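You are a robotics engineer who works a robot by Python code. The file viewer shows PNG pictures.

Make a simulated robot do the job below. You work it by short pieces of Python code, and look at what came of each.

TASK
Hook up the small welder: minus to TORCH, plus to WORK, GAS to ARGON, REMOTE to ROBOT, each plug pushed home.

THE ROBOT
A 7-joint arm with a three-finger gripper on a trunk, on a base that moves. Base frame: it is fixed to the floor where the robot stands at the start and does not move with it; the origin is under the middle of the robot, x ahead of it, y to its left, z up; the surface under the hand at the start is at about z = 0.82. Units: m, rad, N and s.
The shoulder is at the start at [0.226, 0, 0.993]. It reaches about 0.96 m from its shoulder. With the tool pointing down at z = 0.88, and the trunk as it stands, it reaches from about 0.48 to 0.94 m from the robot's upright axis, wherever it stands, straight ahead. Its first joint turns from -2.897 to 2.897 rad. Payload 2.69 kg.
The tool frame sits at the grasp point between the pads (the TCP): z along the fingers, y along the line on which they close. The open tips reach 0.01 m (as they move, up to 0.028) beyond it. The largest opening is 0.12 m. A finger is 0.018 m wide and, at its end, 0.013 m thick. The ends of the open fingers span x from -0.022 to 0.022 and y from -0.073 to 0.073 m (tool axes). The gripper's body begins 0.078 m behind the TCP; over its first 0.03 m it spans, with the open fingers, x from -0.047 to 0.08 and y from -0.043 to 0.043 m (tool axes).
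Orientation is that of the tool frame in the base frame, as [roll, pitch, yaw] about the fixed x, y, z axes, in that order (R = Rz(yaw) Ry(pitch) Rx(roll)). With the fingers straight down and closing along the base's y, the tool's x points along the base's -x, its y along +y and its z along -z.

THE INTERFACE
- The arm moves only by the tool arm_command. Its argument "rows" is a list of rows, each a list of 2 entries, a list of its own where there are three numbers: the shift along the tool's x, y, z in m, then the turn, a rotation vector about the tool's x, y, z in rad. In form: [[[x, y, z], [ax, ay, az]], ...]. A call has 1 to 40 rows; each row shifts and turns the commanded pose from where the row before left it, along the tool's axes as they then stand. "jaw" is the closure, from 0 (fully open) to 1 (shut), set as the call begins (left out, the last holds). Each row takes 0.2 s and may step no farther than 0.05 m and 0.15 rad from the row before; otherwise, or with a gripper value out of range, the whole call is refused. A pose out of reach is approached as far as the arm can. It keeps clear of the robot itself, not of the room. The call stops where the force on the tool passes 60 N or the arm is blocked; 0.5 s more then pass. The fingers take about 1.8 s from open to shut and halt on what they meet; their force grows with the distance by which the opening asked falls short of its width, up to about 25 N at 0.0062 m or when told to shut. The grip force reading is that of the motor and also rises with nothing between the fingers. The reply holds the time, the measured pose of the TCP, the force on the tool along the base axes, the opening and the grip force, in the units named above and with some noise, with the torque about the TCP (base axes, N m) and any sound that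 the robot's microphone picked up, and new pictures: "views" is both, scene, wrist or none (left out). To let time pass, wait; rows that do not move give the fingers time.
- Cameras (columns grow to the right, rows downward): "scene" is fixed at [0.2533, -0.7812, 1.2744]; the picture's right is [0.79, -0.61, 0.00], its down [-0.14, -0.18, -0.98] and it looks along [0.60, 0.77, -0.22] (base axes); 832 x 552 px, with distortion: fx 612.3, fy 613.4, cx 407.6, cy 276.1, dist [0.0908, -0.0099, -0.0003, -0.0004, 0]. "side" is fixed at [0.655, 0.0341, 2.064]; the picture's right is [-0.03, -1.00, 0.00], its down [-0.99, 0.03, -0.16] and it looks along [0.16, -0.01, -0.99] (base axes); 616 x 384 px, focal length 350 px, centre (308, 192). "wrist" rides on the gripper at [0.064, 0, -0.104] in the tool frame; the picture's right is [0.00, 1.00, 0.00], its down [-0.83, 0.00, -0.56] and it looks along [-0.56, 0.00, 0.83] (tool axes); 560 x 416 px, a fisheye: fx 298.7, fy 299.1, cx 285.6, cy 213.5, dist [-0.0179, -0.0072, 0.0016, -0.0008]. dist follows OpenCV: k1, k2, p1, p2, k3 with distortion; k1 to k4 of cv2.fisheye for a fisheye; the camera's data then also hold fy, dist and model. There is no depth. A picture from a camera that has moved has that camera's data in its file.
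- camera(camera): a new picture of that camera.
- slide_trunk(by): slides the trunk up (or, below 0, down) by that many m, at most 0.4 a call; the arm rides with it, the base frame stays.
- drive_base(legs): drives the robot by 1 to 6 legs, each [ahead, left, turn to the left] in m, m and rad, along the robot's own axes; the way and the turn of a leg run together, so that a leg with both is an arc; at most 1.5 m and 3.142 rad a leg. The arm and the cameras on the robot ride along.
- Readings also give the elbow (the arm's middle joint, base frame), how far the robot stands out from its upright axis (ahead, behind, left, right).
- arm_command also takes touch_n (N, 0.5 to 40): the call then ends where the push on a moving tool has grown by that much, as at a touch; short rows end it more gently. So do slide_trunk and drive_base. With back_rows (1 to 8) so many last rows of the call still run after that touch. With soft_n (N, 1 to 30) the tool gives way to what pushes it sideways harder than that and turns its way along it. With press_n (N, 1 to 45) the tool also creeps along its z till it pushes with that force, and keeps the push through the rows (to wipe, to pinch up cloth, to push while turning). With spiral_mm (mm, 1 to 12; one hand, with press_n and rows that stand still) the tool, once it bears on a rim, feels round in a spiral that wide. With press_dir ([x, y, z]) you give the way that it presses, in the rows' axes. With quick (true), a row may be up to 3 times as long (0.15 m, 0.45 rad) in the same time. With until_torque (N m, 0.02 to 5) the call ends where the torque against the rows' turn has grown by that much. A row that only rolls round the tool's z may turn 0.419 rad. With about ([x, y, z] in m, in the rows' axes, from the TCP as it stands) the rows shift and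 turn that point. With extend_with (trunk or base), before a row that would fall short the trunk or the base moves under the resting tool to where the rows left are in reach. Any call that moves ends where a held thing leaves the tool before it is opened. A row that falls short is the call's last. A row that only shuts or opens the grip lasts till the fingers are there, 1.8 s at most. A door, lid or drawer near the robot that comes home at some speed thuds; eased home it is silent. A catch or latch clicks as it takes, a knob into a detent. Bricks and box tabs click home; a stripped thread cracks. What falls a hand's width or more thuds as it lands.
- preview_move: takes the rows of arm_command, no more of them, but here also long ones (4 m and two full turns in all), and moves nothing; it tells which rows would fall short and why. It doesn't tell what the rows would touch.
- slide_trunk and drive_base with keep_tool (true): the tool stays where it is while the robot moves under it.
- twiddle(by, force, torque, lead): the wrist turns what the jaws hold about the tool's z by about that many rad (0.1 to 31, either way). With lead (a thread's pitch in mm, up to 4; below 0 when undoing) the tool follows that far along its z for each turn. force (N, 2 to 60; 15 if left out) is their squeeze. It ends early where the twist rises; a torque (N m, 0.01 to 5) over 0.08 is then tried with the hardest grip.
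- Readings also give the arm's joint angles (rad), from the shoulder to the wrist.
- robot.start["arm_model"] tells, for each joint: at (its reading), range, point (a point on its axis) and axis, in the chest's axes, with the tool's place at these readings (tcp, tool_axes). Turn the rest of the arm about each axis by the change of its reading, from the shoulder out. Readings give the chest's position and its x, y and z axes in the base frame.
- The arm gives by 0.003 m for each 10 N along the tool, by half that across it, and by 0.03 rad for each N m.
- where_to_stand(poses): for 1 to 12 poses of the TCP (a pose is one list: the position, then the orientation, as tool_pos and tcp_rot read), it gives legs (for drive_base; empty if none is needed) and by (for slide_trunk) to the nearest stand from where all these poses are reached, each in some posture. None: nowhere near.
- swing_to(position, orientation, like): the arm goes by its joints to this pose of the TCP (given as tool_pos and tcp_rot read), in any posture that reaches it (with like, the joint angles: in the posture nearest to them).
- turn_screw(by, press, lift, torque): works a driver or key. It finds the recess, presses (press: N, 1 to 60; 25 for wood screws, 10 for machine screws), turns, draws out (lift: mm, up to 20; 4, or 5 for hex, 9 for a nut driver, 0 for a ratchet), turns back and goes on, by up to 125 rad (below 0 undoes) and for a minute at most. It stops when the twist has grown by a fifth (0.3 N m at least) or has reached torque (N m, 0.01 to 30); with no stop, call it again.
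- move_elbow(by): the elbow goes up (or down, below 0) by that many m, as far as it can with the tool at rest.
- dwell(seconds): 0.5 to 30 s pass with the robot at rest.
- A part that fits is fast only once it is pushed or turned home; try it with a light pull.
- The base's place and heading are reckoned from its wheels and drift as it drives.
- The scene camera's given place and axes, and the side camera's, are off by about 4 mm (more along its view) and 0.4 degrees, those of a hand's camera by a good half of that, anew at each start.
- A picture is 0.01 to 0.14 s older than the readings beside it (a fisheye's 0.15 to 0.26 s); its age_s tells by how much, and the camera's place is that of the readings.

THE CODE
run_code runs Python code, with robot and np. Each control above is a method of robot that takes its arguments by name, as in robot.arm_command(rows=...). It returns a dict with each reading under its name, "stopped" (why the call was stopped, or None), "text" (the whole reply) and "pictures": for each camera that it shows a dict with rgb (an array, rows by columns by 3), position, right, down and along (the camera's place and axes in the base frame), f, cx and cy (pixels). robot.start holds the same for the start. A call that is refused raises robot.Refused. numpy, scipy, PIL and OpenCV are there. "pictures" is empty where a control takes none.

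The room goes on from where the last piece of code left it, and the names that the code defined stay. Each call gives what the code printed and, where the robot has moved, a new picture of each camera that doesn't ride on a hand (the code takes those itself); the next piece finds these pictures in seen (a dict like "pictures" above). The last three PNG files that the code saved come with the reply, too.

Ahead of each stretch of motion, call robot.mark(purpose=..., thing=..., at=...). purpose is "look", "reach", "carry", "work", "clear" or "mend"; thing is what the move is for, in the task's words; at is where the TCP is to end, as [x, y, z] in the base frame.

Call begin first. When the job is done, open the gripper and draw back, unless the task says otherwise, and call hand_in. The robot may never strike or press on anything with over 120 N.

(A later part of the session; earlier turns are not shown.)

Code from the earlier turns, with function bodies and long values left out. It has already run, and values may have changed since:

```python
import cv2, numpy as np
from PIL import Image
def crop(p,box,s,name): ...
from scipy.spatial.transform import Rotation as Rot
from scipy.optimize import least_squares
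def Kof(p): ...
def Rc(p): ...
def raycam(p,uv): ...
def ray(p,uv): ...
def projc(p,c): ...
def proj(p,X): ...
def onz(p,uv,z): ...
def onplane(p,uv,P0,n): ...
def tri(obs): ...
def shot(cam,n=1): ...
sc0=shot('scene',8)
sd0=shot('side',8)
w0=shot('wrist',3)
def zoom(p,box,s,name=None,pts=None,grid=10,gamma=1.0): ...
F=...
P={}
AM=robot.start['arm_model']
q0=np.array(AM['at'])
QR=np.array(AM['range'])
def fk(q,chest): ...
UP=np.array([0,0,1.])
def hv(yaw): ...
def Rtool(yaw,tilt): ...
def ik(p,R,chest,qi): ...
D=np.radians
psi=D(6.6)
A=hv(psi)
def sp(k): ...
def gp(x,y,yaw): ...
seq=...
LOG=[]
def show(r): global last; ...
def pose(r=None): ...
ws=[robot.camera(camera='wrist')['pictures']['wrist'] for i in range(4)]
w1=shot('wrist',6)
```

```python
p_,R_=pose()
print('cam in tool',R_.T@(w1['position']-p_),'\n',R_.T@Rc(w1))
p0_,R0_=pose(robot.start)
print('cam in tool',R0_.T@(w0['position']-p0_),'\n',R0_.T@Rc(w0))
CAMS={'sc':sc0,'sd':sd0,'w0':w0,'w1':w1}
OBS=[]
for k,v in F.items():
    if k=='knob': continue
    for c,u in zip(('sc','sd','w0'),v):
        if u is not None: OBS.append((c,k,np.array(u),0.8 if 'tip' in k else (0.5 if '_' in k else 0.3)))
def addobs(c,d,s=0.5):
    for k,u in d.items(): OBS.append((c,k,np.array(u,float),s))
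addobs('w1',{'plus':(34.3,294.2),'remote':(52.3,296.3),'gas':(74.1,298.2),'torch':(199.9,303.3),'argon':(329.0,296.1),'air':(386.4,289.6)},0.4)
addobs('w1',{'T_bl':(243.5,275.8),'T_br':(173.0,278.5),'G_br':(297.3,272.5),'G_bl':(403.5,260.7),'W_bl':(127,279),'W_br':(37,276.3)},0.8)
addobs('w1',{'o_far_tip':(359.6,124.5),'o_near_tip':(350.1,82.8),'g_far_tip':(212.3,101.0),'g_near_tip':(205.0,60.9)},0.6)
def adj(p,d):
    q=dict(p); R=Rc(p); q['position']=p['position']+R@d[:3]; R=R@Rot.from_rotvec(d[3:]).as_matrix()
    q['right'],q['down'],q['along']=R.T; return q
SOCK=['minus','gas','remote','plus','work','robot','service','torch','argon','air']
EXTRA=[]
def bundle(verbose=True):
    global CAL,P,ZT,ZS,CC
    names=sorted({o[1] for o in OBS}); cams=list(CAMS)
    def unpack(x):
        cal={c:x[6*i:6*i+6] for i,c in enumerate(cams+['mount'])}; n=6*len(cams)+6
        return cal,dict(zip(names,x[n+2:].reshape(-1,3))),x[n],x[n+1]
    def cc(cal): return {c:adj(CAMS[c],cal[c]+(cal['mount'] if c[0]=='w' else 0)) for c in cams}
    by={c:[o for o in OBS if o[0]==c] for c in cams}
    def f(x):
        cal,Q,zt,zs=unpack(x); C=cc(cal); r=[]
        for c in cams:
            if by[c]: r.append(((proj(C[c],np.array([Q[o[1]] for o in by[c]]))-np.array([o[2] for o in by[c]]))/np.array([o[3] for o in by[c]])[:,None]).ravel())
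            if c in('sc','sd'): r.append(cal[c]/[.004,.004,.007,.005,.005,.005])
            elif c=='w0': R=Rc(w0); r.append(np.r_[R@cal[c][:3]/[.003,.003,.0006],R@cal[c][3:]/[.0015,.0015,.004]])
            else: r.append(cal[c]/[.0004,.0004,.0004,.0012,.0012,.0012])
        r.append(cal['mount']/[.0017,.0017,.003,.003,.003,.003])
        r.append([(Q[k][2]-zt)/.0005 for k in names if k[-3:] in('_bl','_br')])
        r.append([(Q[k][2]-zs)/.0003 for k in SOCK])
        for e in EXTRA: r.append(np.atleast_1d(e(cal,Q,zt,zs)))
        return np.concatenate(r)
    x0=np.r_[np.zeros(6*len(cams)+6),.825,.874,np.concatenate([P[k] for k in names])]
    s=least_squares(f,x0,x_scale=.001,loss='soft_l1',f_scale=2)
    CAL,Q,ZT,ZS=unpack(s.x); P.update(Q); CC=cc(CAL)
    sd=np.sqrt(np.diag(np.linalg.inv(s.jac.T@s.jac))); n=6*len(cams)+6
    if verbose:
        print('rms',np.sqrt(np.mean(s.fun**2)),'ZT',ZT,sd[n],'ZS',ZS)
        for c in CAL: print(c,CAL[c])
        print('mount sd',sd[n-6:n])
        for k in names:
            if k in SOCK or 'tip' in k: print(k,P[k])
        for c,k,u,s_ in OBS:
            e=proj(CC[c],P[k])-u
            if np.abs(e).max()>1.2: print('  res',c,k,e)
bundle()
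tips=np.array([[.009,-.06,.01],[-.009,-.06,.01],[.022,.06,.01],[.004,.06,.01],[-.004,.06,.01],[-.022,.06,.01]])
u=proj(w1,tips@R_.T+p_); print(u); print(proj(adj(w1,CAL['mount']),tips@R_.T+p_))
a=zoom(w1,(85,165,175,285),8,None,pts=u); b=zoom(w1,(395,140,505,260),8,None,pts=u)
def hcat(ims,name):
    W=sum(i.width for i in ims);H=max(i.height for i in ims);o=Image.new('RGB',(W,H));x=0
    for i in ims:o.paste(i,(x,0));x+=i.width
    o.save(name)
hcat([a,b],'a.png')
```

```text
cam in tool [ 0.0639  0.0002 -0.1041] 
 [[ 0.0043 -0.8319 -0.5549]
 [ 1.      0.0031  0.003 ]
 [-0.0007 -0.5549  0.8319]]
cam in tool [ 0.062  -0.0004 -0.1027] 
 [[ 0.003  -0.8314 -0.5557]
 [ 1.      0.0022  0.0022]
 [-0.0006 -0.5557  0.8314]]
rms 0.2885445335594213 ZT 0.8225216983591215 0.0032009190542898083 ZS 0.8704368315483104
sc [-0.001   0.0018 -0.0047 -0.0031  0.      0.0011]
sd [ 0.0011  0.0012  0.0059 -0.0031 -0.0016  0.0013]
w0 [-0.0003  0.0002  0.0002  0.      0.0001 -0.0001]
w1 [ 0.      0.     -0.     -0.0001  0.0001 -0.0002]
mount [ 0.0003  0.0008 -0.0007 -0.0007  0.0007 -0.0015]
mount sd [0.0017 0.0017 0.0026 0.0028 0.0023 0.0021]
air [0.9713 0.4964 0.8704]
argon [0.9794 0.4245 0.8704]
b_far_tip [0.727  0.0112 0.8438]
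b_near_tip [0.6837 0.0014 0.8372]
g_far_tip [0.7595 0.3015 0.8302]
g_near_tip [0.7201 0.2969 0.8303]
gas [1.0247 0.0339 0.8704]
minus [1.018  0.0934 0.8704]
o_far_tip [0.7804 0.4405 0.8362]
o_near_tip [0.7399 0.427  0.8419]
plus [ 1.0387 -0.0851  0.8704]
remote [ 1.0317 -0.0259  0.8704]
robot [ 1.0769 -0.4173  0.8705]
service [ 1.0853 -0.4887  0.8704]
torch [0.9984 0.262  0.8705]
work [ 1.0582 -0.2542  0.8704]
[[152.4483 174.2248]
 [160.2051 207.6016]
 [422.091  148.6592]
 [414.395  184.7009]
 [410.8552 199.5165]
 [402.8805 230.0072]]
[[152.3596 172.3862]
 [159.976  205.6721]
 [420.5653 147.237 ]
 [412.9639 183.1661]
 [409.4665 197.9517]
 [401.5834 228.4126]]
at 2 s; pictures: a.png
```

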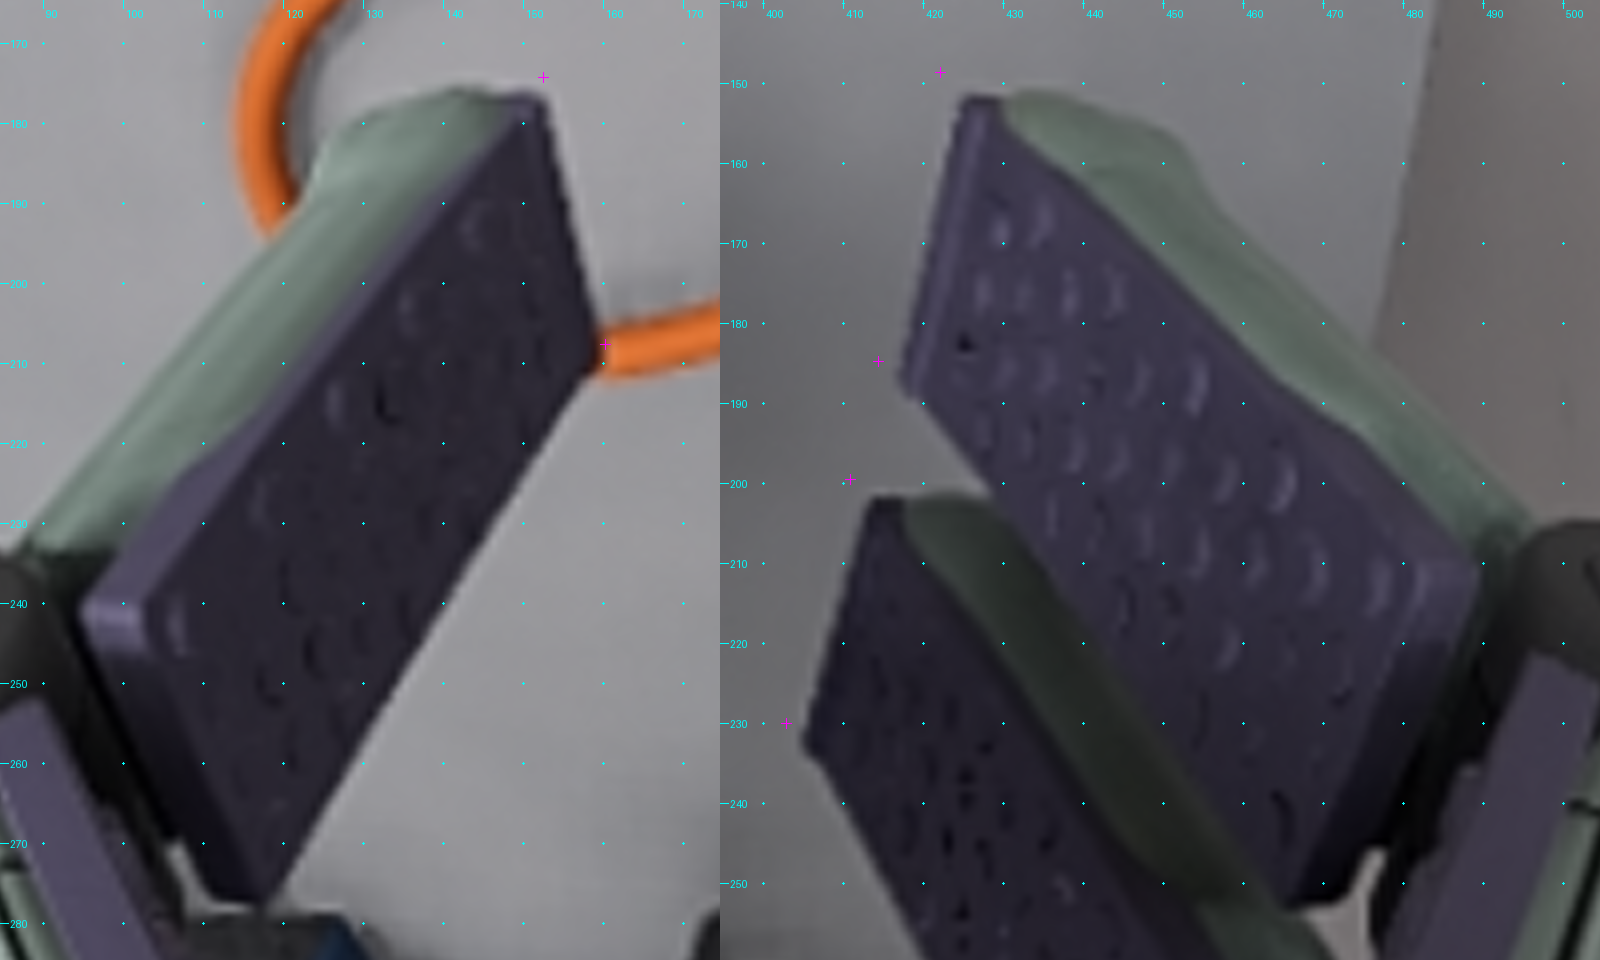

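```python
tC=np.array([0.0637,0.0,-0.1038]); M_=(R_.T@Rc(w1)+R0_.T@Rc(w0))/2; U,_,V=np.linalg.svd(M_); RC=U@V
WT=dict(w1); WT['position']=tC; WT['right'],WT['down'],WT['along']=RC.T
tipuv=np.array([(152.7,176.3),(160.2,210.0),(425,151.0),(416.7,187.3),(413.2,201.5),(404.8,232.3)])
def e_tips(cal,Q,zt,zs):
    e=proj(adj(WT,cal['mount']),tips)-tipuv; m=e.mean(0)
    return np.r_[m/1.2,((e-m)/1.5).ravel()]
EXTRA.append(e_tips); bundle()
def toolof(w):
    R=Rc(w)@RC.T; return w['position']-R@tC,R
def cw(w): return adj(w,CAL['mount'])
def cs(p): return adj(p,CAL['sc'])
def cd(p): return adj(p,CAL['sd'])
c=CC['w1']
for nm,z,pts in [('ofar',ZT+.012,[(341.8,118.2),(349,139.8),(307.5,129.8),(314.6,151.2),(359.6,124.5)]),('onear',ZT+.014,[(331,77.2),(340,99.6),(295.2,91.6),(304.6,113.6),(350.1,82.8)]),('gfar',ZT+.0075,[(183,99.3),(186,114),(151,107),(153.8,122),(212.3,101)])]:
    X=np.array([onz(c,u,z) for u in pts]); f_=X[:2].mean(0); b_=X[2:4].mean(0); d=f_-b_
    print(nm,'front',f_,'len',np.linalg.norm(d),'dia',np.linalg.norm(X[0]-X[1]),np.linalg.norm(X[2]-X[3]),'pin',np.linalg.norm(X[4]-f_),'yaw',np.degrees(np.arctan2(d[1],d[0])))
from scipy.spatial import ConvexHull
DIM={'pow':dict(R=.0108,L=.035,r=.004,l=.014,cone=.013,rc=.0035),'gas':dict(R=.007,L=.035,r=.0031,l=.030,cone=.012,rc=.003)}
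def paxes(yaw,pit,roll=0):
    a=hv(yaw)*np.cos(pit)+UP*np.sin(pit); s=hv(yaw+np.pi/2); u=np.cross(a,s)
    return a,s*np.cos(roll)+u*np.sin(roll),u*np.cos(roll)-s*np.sin(roll)
TH=np.linspace(0,2*np.pi,49)
def circ(c,s,u,R): return c+R*(np.outer(np.cos(TH),s)+np.outer(np.sin(TH),u))
def parts(x,d):   # x: shoulder centre, yaw, pitch(, roll)
    a,s,u=paxes(*x[3:]); c=np.array(x[:3])
    if 'W' in d:
        rect=lambda c,w,h:np.array([c+s*w*i/2+u*h*j/2 for i,j in((1,1),(1,-1),(-1,-1),(-1,1),(1,1))])
        return {'body':[rect(c,d['W'],d['H']),rect(c-a*d['L'],d['W'],d['H'])],'pin':[rect(c,d['w'],d['h']),rect(c+a*d['l'],d['w'],d['h'])]}
    return {'body':[circ(c,s,u,d['R']),circ(c-a*d['L'],s,u,d['R'])],'pin':[circ(c,s,u,d['r']),circ(c+a*d['l'],s,u,d['r'])]}
def hull(cam,cs_):
    u=proj(cam,np.vstack(cs_)); h=u[ConvexHull(u).vertices]; return np.vstack([h,h[:1]])
def hdist(h,q):
    e=np.diff(h,axis=0); n=np.c_[e[:,1],-e[:,0]]/np.maximum(np.linalg.norm(e,axis=1),1e-9)[:,None]
    return (np.einsum('ijk,jk->ij',np.array(q,float)[:,None,:]-h[None,:-1],n)).max(1)
def outl(cam,x,d):
    pp=parts(x,d); return [hull(cam,pp['body']),hull(cam,pp['pin'])]
def view(cam,x,d,size=520,gamma=.8,m=.042,more=[]):
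    a,_,_=paxes(*x[3:]); c=np.array(x[:3])+a*(d['l']-d['L'])/2; u=proj(cam,c); h=int(m*cam['f']/np.linalg.norm(c-cam['position']))+1
    u=u.astype(int); return zoom(cam,(u[0]-h,u[1]-h,u[0]+h,u[1]+h),size/2/h,None,pts=outl(cam,x,d)+more,gamma=gamma)
f_=onz(c,(345.4,129.0),ZT+.0125)
xo=np.r_[f_,D(112),D(2)]
hcat([view(CC[k],xo,DIM['pow'],450) for k in('w1','w0','sc','sd')],'a.png')
```

```text
rms 0.2973654227890792 ZT 0.8201900757057159 0.0019529275988254642 ZS 0.8681243953798372
sc [-0.0009  0.003  -0.0055 -0.0041 -0.      0.002 ]
sd [ 0.0014  0.0014  0.0077 -0.0039 -0.0012  0.0013]
w0 [-0.0003  0.0004  0.0003 -0.      0.0001 -0.0001]
w1 [ 0.      0.     -0.     -0.0001  0.0001 -0.0002]
mount [-0.0004 -0.001   0.0008 -0.0002  0.0005 -0.0015]
mount sd [0.0007 0.0006 0.0007 0.0028 0.0022 0.0019]
air [0.9706 0.4956 0.8681]
argon [0.9787 0.4237 0.8681]
b_far_tip [0.7261 0.0104 0.8418]
b_near_tip [0.6828 0.0006 0.8353]
g_far_tip [0.7587 0.3007 0.8282]
g_near_tip [0.7193 0.2962 0.8282]
gas [1.0239 0.033  0.8681]
minus [1.0172 0.0926 0.8681]
o_far_tip [0.7796 0.4397 0.8341]
o_near_tip [0.7391 0.4262 0.8399]
plus [ 1.038  -0.0859  0.8681]
remote [ 1.0309 -0.0268  0.8681]
robot [ 1.0762 -0.4183  0.8682]
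service [ 1.0846 -0.4897  0.8681]
torch [0.9977 0.2612 0.8682]
work [ 1.0575 -0.2551  0.8681]
ofar front [0.7856 0.4268 0.8322] len 0.03494605820265178 dia 0.023271689442868653 0.02318863009495116 pin 0.014485318132812668 yaw 111.63701216617132
onear front [0.7461 0.4144 0.8342] len 0.034981422144942695 dia 0.022674458023039065 0.02262361264658115 pin 0.014396723270881845 yaw 114.76068022801834
gfar front [0.7626 0.2723 0.8277] len 0.03612761755136684 dia 0.015214703339608332 0.01611172557843096 pin 0.02865888285647462 yaw 97.90773127220424
at 2 s; pictures: a.png
```

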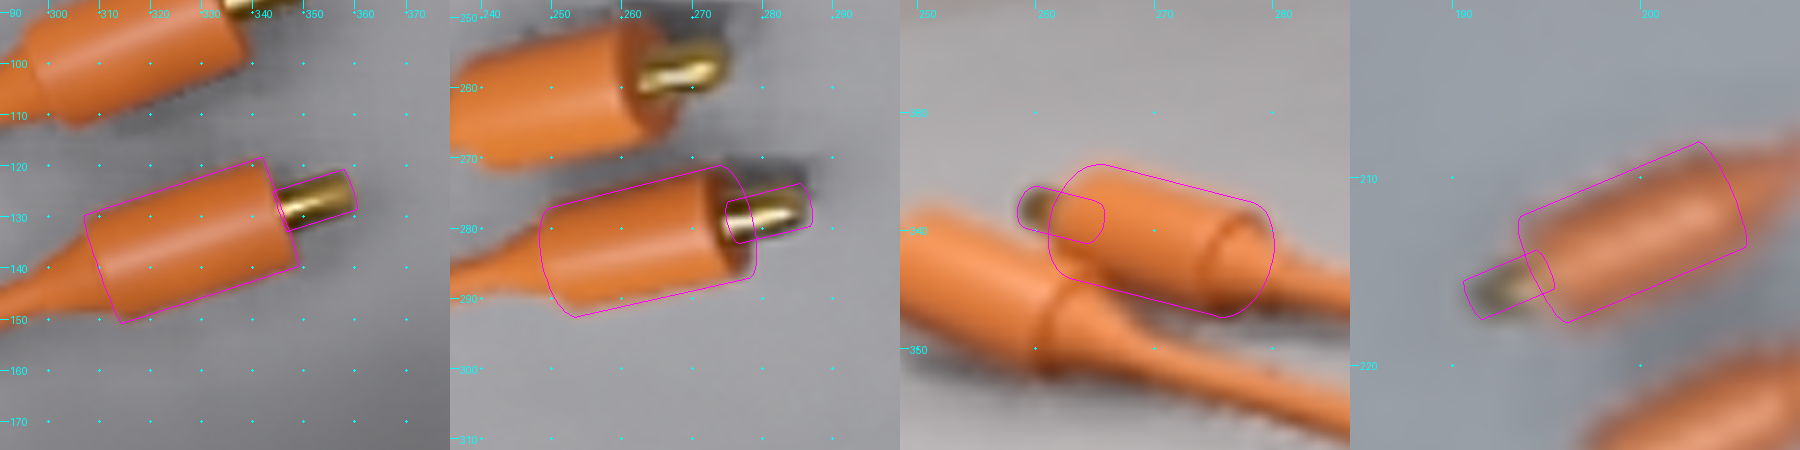

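```python
from scipy.interpolate import PchipInterpolator
DIM['pow']['R']=.0104
def now():
    return toolof(robot.camera(camera='wrist')['pictures']['wrist'])
def ytr(R):  # yaw, tilt, roll with R = Rz(yaw) Rx(roll) Rtool(0,tilt)
    y=R[:,1]; yaw=np.arctan2(-y[0],y[1]); roll=np.arcsin(y[2])
    Q=Rot.from_euler('ZX',[yaw,roll]).as_matrix().T@R
    return np.array([yaw,np.arctan2(Q[0,2],-Q[2,2]),roll])
def Rytr(v): return Rot.from_euler('ZX',[v[0],v[2]]).as_matrix()@Rtool(0,v[1])
def plan(wps,start=None,v=.036,w=.13,nmin=2):
    p,R=start or now()
    X=np.array([np.r_[a,ytr(b)] for a,b in [(p,R)]+list(wps)]); X[:,3]=np.unwrap(X[:,3])
    cost=lambda d:np.maximum(np.linalg.norm(d[:,:3],axis=1)/v,np.linalg.norm(d[:,3:],axis=1)/w)
    t=np.r_[0,np.cumsum(np.sqrt(cost(np.diff(X,axis=0)))+1e-6)]
    sp_=PchipInterpolator(t,X); tt=np.linspace(0,t[-1],600); Y=sp_(tt); s=np.r_[0,np.cumsum(cost(np.diff(Y,axis=0))+1e-9)]
    n=nmin
    while True:
        i=np.arange(n); prof=np.minimum(1,np.minimum((i+1)/2.5,(n-i)/3.))
        if prof.sum()>=s[-1]: break
        n+=1
    Z=sp_(np.interp(np.cumsum(prof)/prof.sum()*s[-1],s,tt)); rows=[]
    for z in Z:
        R1=Rytr(z[3:]); rows.append([(R.T@(z[:3]-p)).tolist(),Rot.from_matrix(R.T@R1).as_rotvec().tolist()]); p,R=z[:3],R1
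    return rows
def go(wps,purpose,thing,v=.036,w=.13,nmin=2,check=True,**kw):
    rows=plan(wps,v=v,w=w,nmin=nmin); assert len(rows)<=40,len(rows)
    robot.mark(purpose=purpose,thing=thing,at=[float(a) for a in wps[-1][0]])
    r=show(robot.arm_command(rows=rows,**kw)); p,R=now()
    print(len(rows),'rows; now',p,np.degrees(ytr(R)).round(2),'err mm',((p-wps[-1][0])*1000).round(1),'deg',np.degrees(ytr(R)-ytr(wps[-1][1])).round(2))
    return r
TIP=0.028
def grasp_pose(x,tilt,g=.026,clear=.001):
    a,_,_=paxes(*x[3:5]); G=np.array(x[:3])-a*g; R=Rtool(x[3],tilt)
    z=ZT+clear+.022*abs(np.sin(tilt))+TIP*np.cos(tilt)
    return G+R[:,2]*(z-G[2])/R[2,2],R
xo=np.r_[onz(c,(345.4,129.0),.8333),D(111.8),D(3.5)]
pg,Rg=grasp_pose(xo,D(17.5)); print(pg)
pre=(pg+UP*.045,Rg)
print(robot.preview_move(rows=plan([pre]))['text'])
r=go([pre],'reach','orange lead, plug for minus',jaw=0.73)
w2=shot('wrist',4); s2=shot('scene',4)
zoom(w2,(0,0,560,416),2.5,'a.png',grid=20,pts=outl(cw(w2),xo,DIM['pow']))
```

```text
[0.7975 0.3957 0.8545]
every row is in reach
time_s: 5.7 | tool_pos: [0.7986, 0.3952, 0.8989] | tcp_rot: [3.14, 0.307, -1.192] | ft_force: [-0.4, 0.6, 0.3] | moment: [-0.02, 0.03, 0.01] | gripper_width: 0.0326 | grasp_force: 0.1 | joint angles: [-1.553, 1.908, 1.599, 1.482, -1.614, -1.667, -1.861] | elbow: [0.4698, 0.2726, 1.1097] | joints allow a turn about the tool's z of: [4.712, -1.047] | robot x, y, heading: [0.1983, -0.0695, 0.003] | chest position: [0.326, -0.0698, 0.9922]
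17 rows; now [0.7978 0.3954 0.8984] [111.81  17.68   0.02] err mm [ 0.4 -0.3 -1.2] deg [0.01 0.18 0.02]
at 6 s; pictures: scene, side, a.png
```

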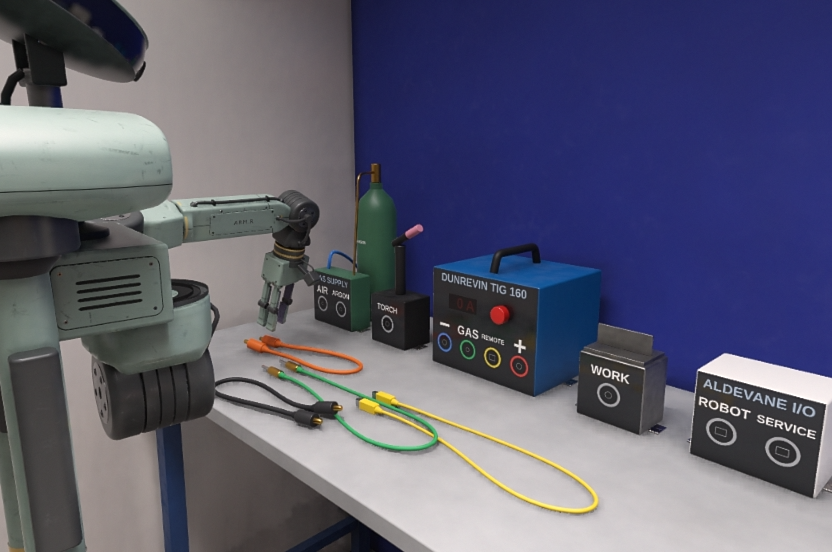

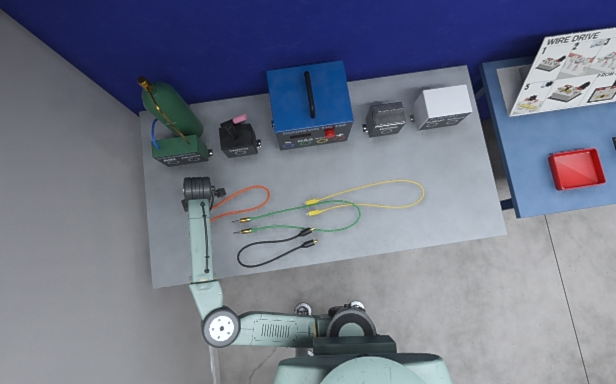

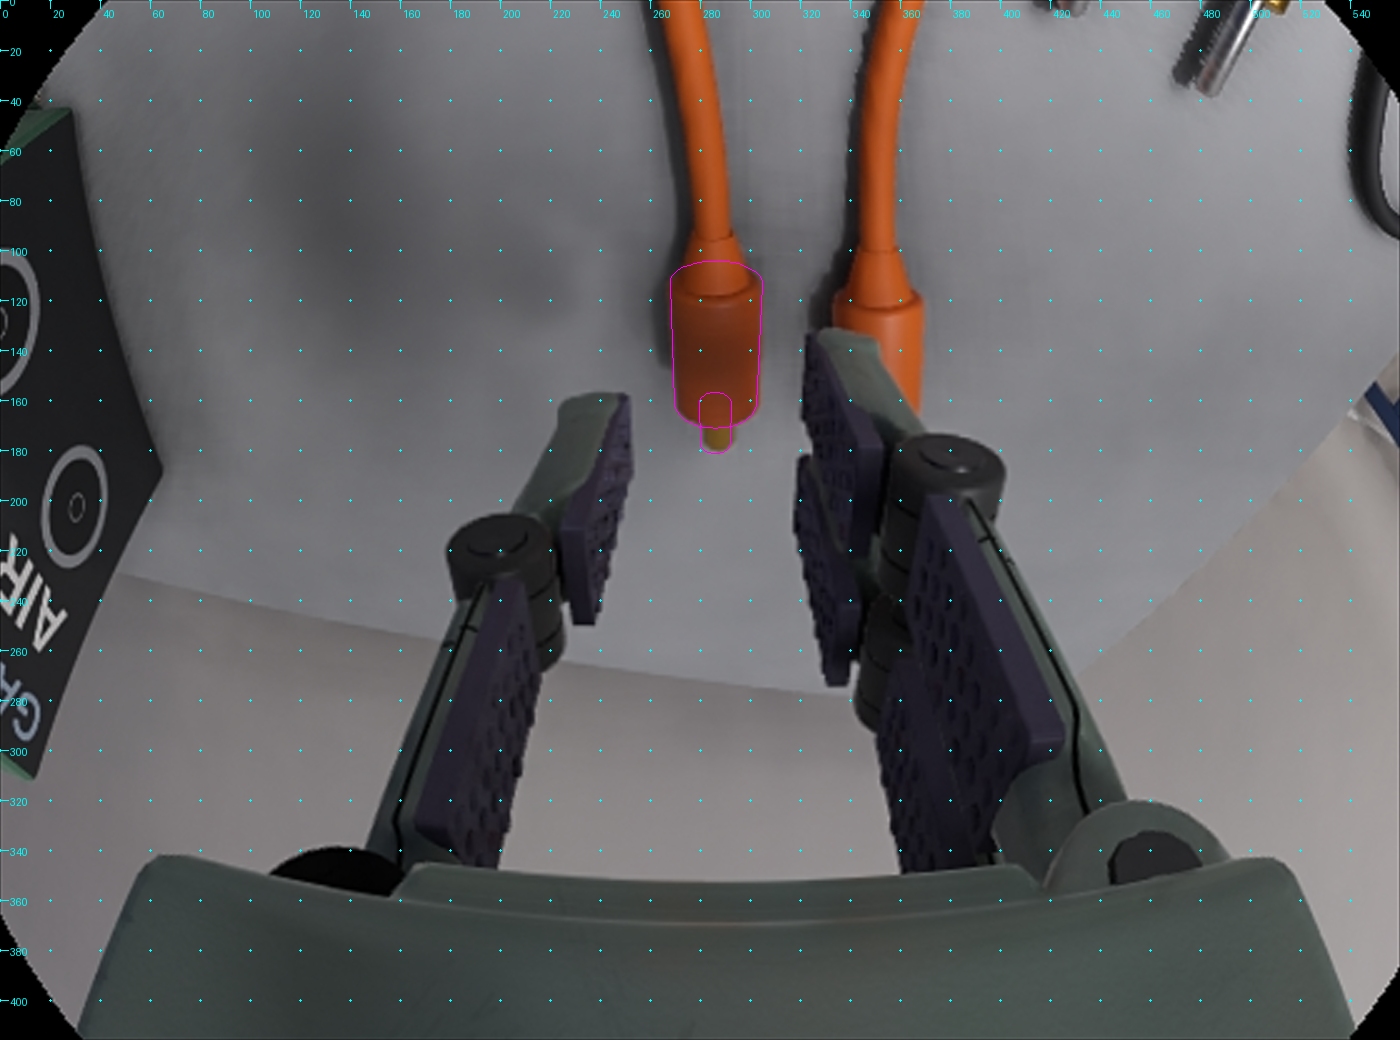

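```python
a=zoom(w2,(215,85,385,215),7,None,pts=outl(cw(w2),xo,DIM['pow']),gamma=.7); a.save('a.png')
b=zoom(w2,(0,30,80,240),5,None,pts=[proj(cw(w2),P[k]) for k in('air','argon','G_bl','G_br')],gamma=.6)
d_=zoom(w2,(460,0,520,50),8,None,pts=[proj(cw(w2),P['g_near_tip'])])
p,R=toolof(w2)
tp=np.array([[.009,-.0163,TIP],[-.009,-.0163,TIP],[.022,.0163,TIP],[-.022,.0163,TIP],[.022,.029,TIP],[-.022,.029,TIP]])@R.T+p
e_=zoom(s2,(240,280,310,360),10,None,pts=proj(cs(s2),tp))
hcat([b,d_,e_],'b.png')
for uv,x in [((251,157.3),.009),((253.2,189),-.009),((322.5,133.3),.022),((319,182.5),-.004),((317,211),-.022)]:
    print(onplane(cw(WT),uv,np.array([x,0,0]),np.array([1.,0,0])))
```

```text
[ 0.009  -0.0165  0.0276]
[-0.009  -0.0164  0.029 ]
[0.022  0.0164 0.0252]
[-0.004   0.0164  0.0269]
[-0.022   0.0167  0.0288]
at 6 s; pictures: a.png, b.png
```

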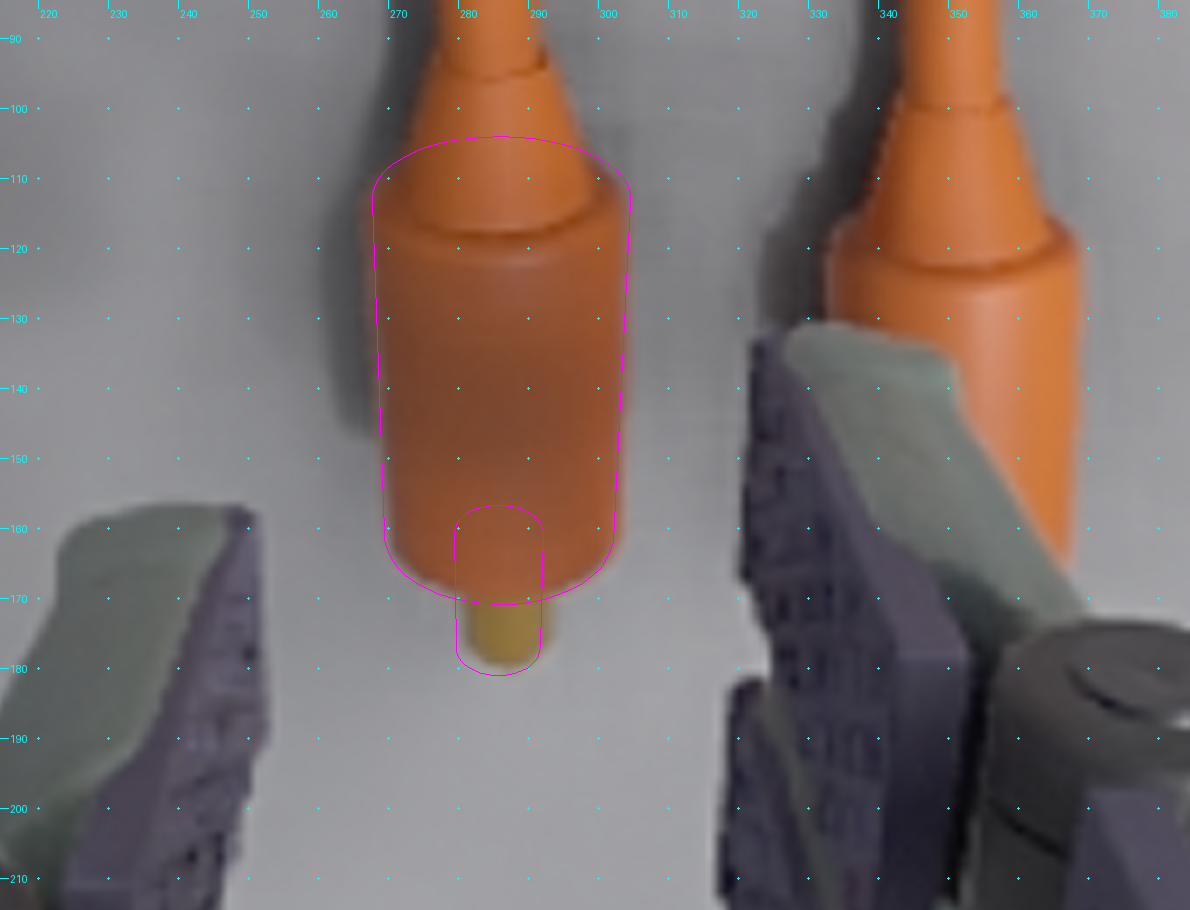

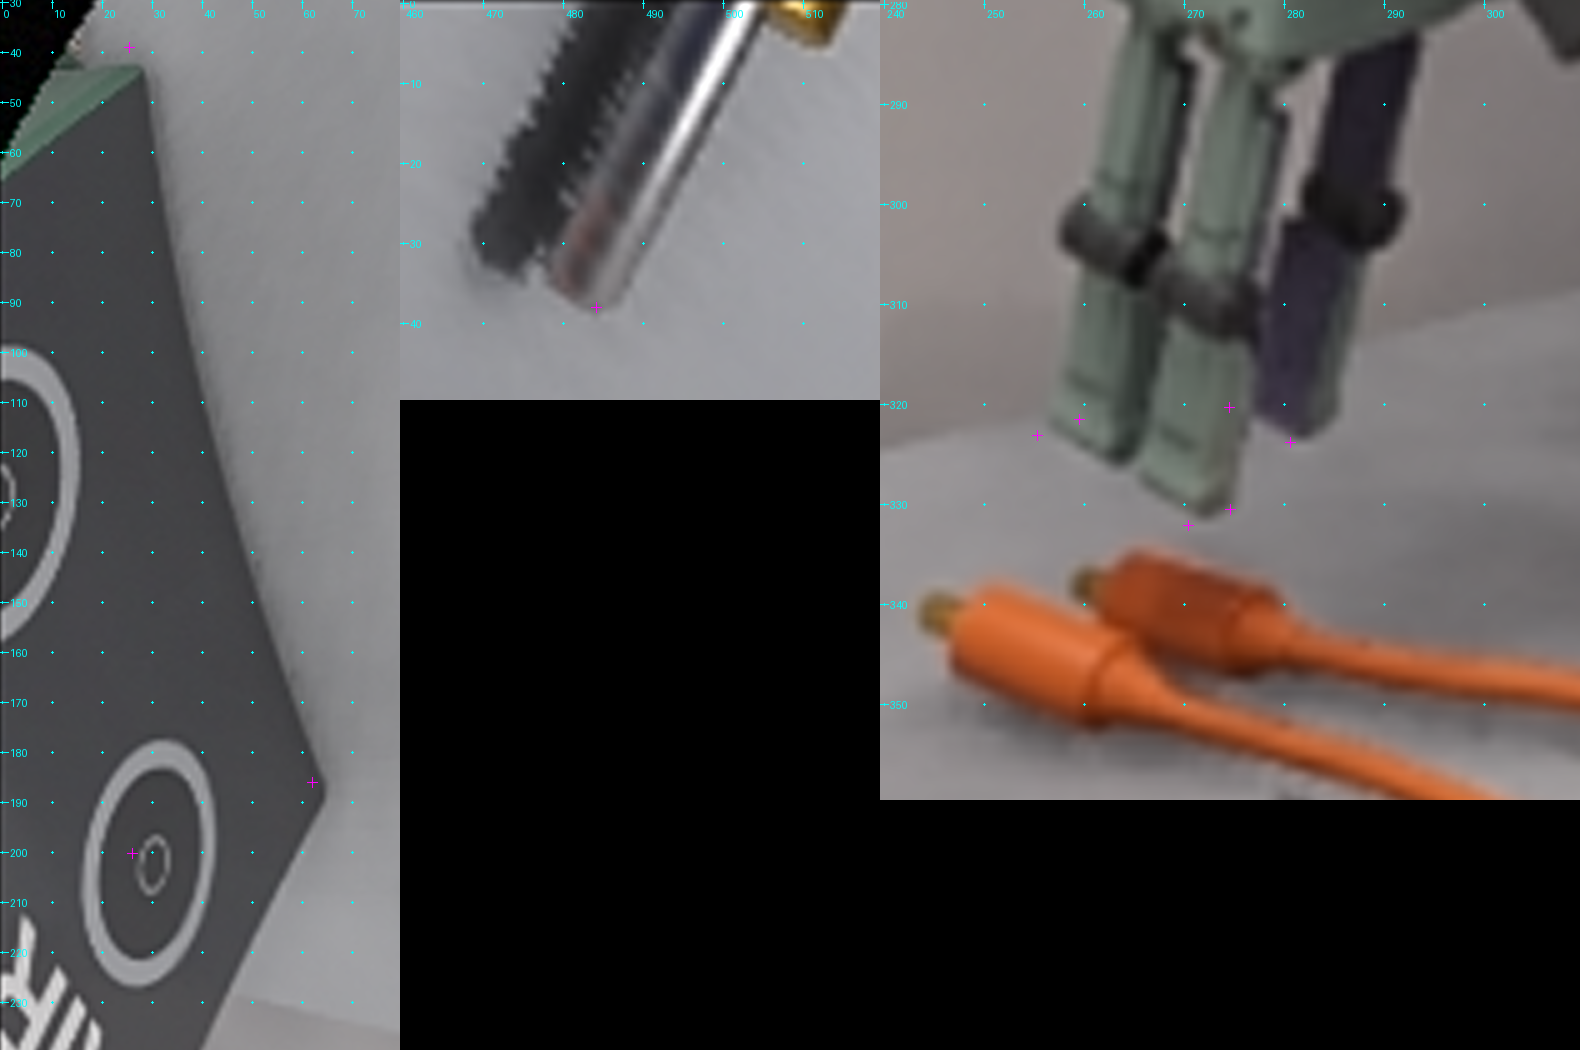

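```python
CAMS['w2']=w2
addobs('w2',{'air':(30.2,202.4),'argon':(-0.7,128.2)},0.5)
addobs('w2',{'G_br':(28.4,42.6),'G_bl':(65.3,188.3),'g_near_tip':(482.7,36.6),'o_far_tip':(286.7,177.0)},0.8)
bundle()
xo=np.r_[onz(CC['w1'],(345.4,129.0),P['o_far_tip'][2]-.0008),D(111.4),D(3.5)]
print(xo, proj(cw(w2),xo[:3]))
pg,Rg=grasp_pose(xo,D(17.5)); print(pg)
hcat([view(CC[k],xo,DIM['pow'],450) for k in('w1','w2','sc','sd')],'a.png')
```

```text
rms 0.41281040801440544 ZT 0.8204766996811288 0.0013124339033276713 ZS 0.8682009006901674
sc [-0.0012  0.0066 -0.0034 -0.0017 -0.0019 -0.001 ]
sd [ 0.0011  0.0024  0.0101 -0.0043 -0.0016 -0.0008]
w0 [ 0.0004 -0.0007 -0.0005  0.0001  0.0002 -0.0003]
w1 [ 0.0002 -0.0001  0.      0.0005  0.001  -0.0013]
w2 [-0.0001  0.     -0.0003  0.0001 -0.001   0.0009]
mount [ 0.     -0.0009  0.0001  0.0036 -0.0012 -0.0016]
mount sd [0.0006 0.0006 0.0006 0.0023 0.0021 0.0019]
air [0.9676 0.4956 0.8683]
argon [0.9755 0.424  0.8682]
b_far_tip [0.725  0.0109 0.8409]
b_near_tip [0.6818 0.001  0.8342]
g_far_tip [0.7572 0.3007 0.8271]
g_near_tip [0.7182 0.2953 0.8255]
gas [1.0219 0.0342 0.8681]
minus [1.0151 0.0936 0.8682]
o_far_tip [0.7788 0.4405 0.8317]
o_near_tip [0.7376 0.4268 0.8385]
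plus [ 1.0361 -0.0845  0.8681]
remote [ 1.029  -0.0255  0.8682]
robot [ 1.0751 -0.4159  0.8683]
service [ 1.0836 -0.4871  0.8682]
torch [0.9953 0.262  0.8682]
work [ 1.056  -0.2532  0.8682]
[0.7843 0.4272 0.8309 1.9443 0.0611] [286.5362 160.4565]
[0.7967 0.3956 0.8548]
at 6 s; pictures: a.png
```

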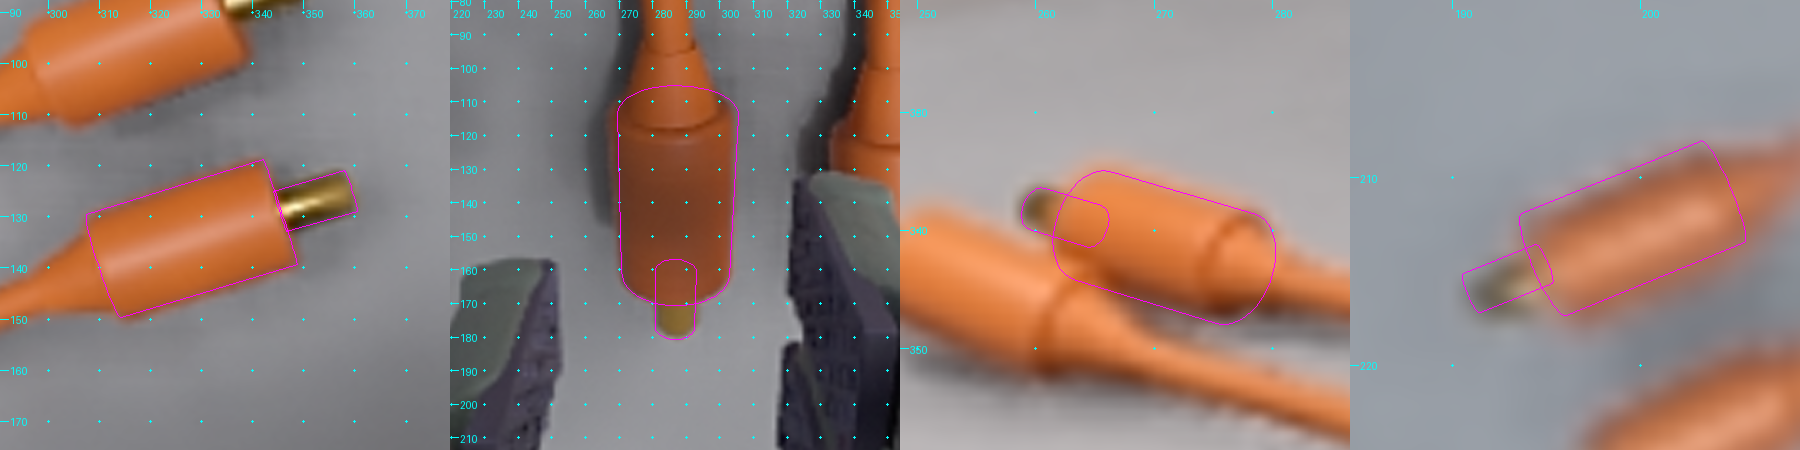

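```python
def descend(pg,Rg,thing,extra=0.0,back=.001,touch=3,**kw):
    rows=plan([(pg+UP*.003,Rg)],v=.02)
    dn=Rg.T@(-UP); n=int(round((.003+extra)/.001))
    rows+=[[(dn*.001).tolist(),[0,0,0]]]*n
    robot.mark(purpose='reach',thing=thing,at=[float(a) for a in pg])
    if extra: rows+=[[(-dn*back).tolist(),[0,0,0]]]; kw['back_rows']=1
    r=show(robot.arm_command(rows=rows,touch_n=touch,**kw)); p,R=now(); print('now',p,np.degrees(ytr(R)).round(2),'err mm',((p-pg)*1000).round(1))
    return r
pg=np.array([.7974,.3956,.8546]); Rg=Rtool(D(111.2),D(17))
r=descend(pg,Rg,'orange lead, plug for minus',extra=.003,back=.001)
w3=shot('wrist',3); s3=shot('scene',4)
hcat([zoom(w3,(200,100,380,260),5,None,gamma=.7),zoom(s3,(240,300,310,370),10,None)],'a.png')
```

```text
time_s: 8.9 | tool_pos: [0.7982, 0.395, 0.8525] | tcp_rot: [3.137, 0.297, -1.204] | ft_force: [0.0, 0.3, 2.7] | moment: [-0.05, 0.02, -0.01] | gripper_width: 0.0326 | grasp_force: 0.0 | joint angles: [-1.559, 1.848, 1.646, 1.52, -1.573, -1.609, -1.883] | elbow: [0.4652, 0.2755, 1.0865] | joints allow a turn about the tool's z of: [4.887, -1.047] | robot x, y, heading: [0.1983, -0.0695, 0.003] | chest position: [0.3263, -0.0692, 0.9926]
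now [0.7973 0.3949 0.853 ] [111.06  17.05   0.27] err mm [-0.1 -0.7 -1.6]
at 9 s; pictures: scene, side, a.png
```

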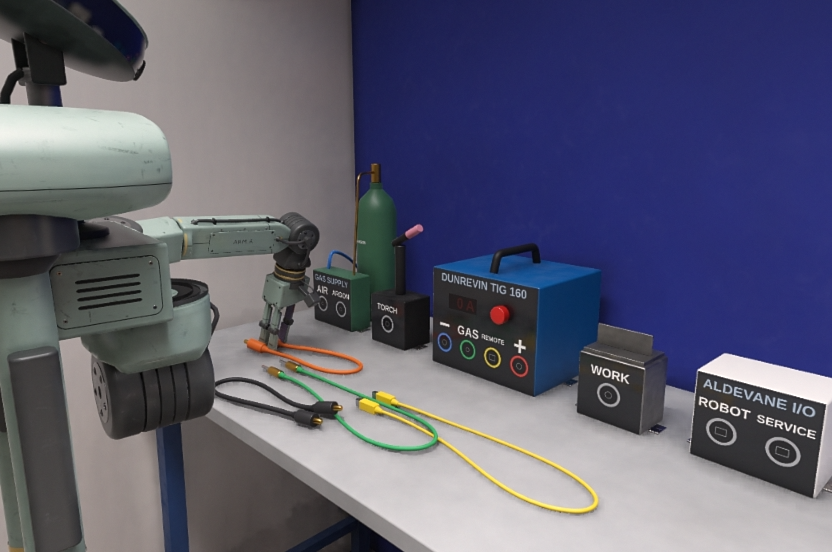

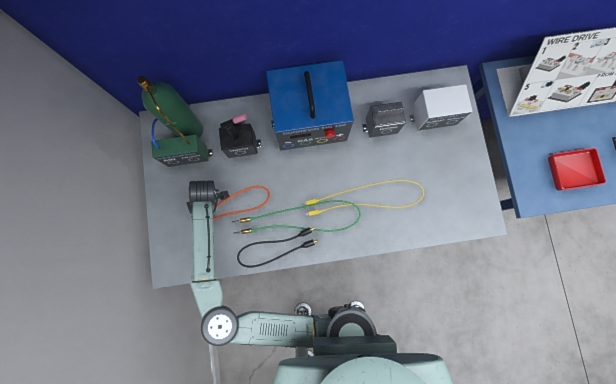

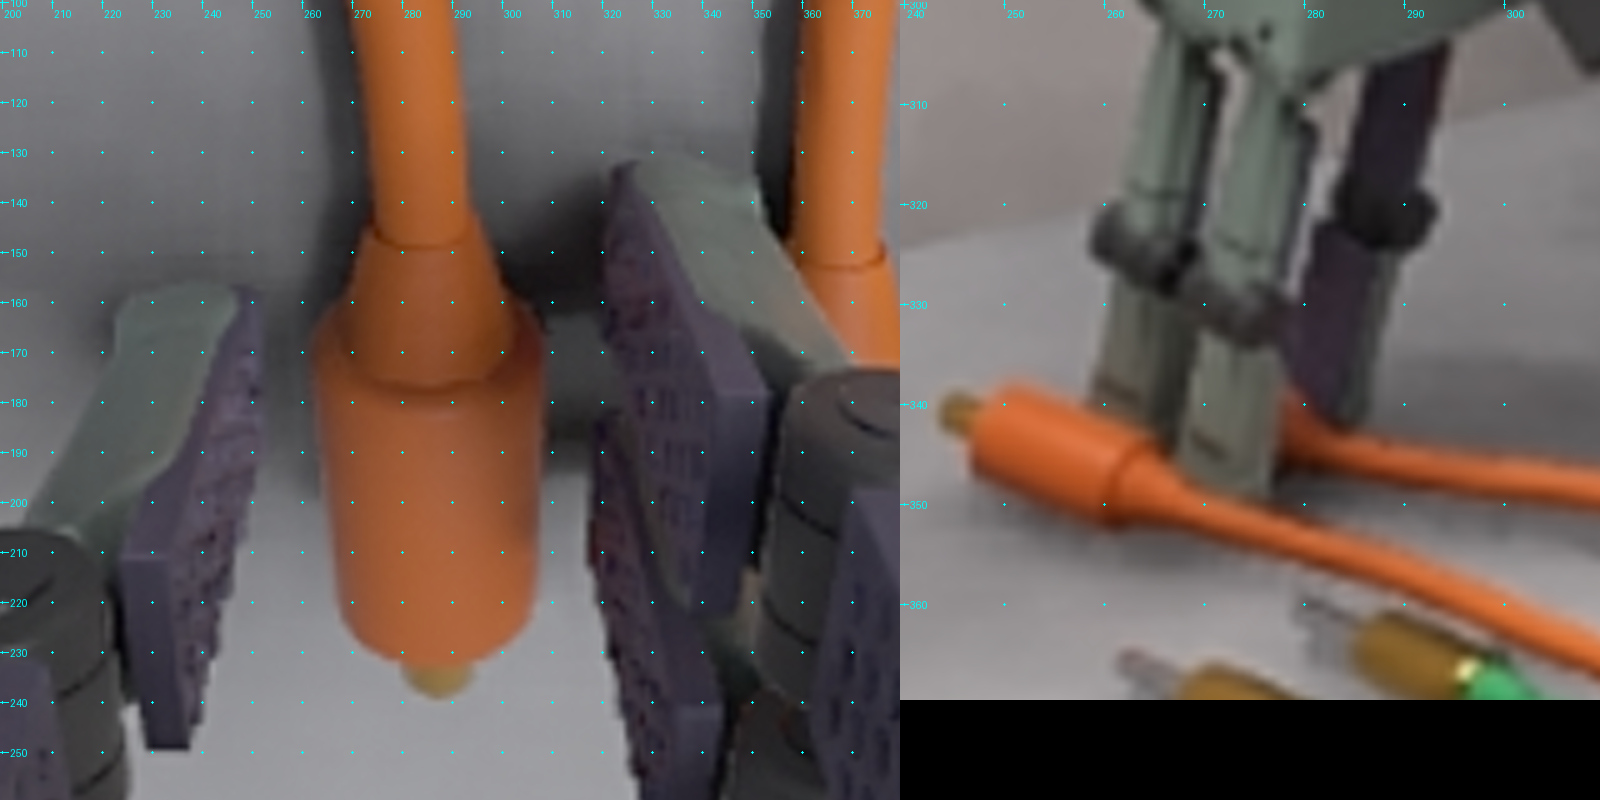

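```python
Z0=[[0,0,0],[0,0,0]]
def close(thing,up=0.0):
    p,R=now(); robot.mark(purpose='reach',thing=thing,at=[float(a) for a in p+UP*up])
    rows=([[(R.T@UP*up).tolist(),[0,0,0]]] if up else [])+[Z0]*(4 if up else 1)
    return show(robot.arm_command(rows=rows,jaw=1.0))
r=close('orange lead, plug for minus',.0015)
EXTRA.append(lambda cal,Q,zt,zs:(zt-.8199)/.0005); bundle(False)
w4=shot('wrist',4); s4=shot('scene',4)
hcat([zoom(w4,(220,120,360,260),7,None,gamma=.7,pts=outl(cw(w4),xo,DIM['pow'])),zoom(s4,(240,300,310,370),10,None)],'a.png')
```

```text
time_s: 10.0 | tool_pos: [0.7985, 0.3946, 0.8541] | tcp_rot: [3.14, 0.289, -1.204] | ft_force: [0.3, 0.4, 0.0] | mean force: [-0.2, 0.03, -0.05] | moment: [0.0, 0.03, -0.03] | gripper_width: 0.0215 | grasp_force: 25.3 | joint angles: [-1.562, 1.848, 1.641, 1.52, -1.576, -1.607, -1.881] | elbow: [0.4633, 0.278, 1.0902] | joints allow a turn about the tool's z of: [4.887, -1.047] | robot x, y, heading: [0.1983, -0.0695, 0.003] | chest position: [0.3265, -0.0691, 0.9925]
at 10 s; pictures: scene, side, a.png
```

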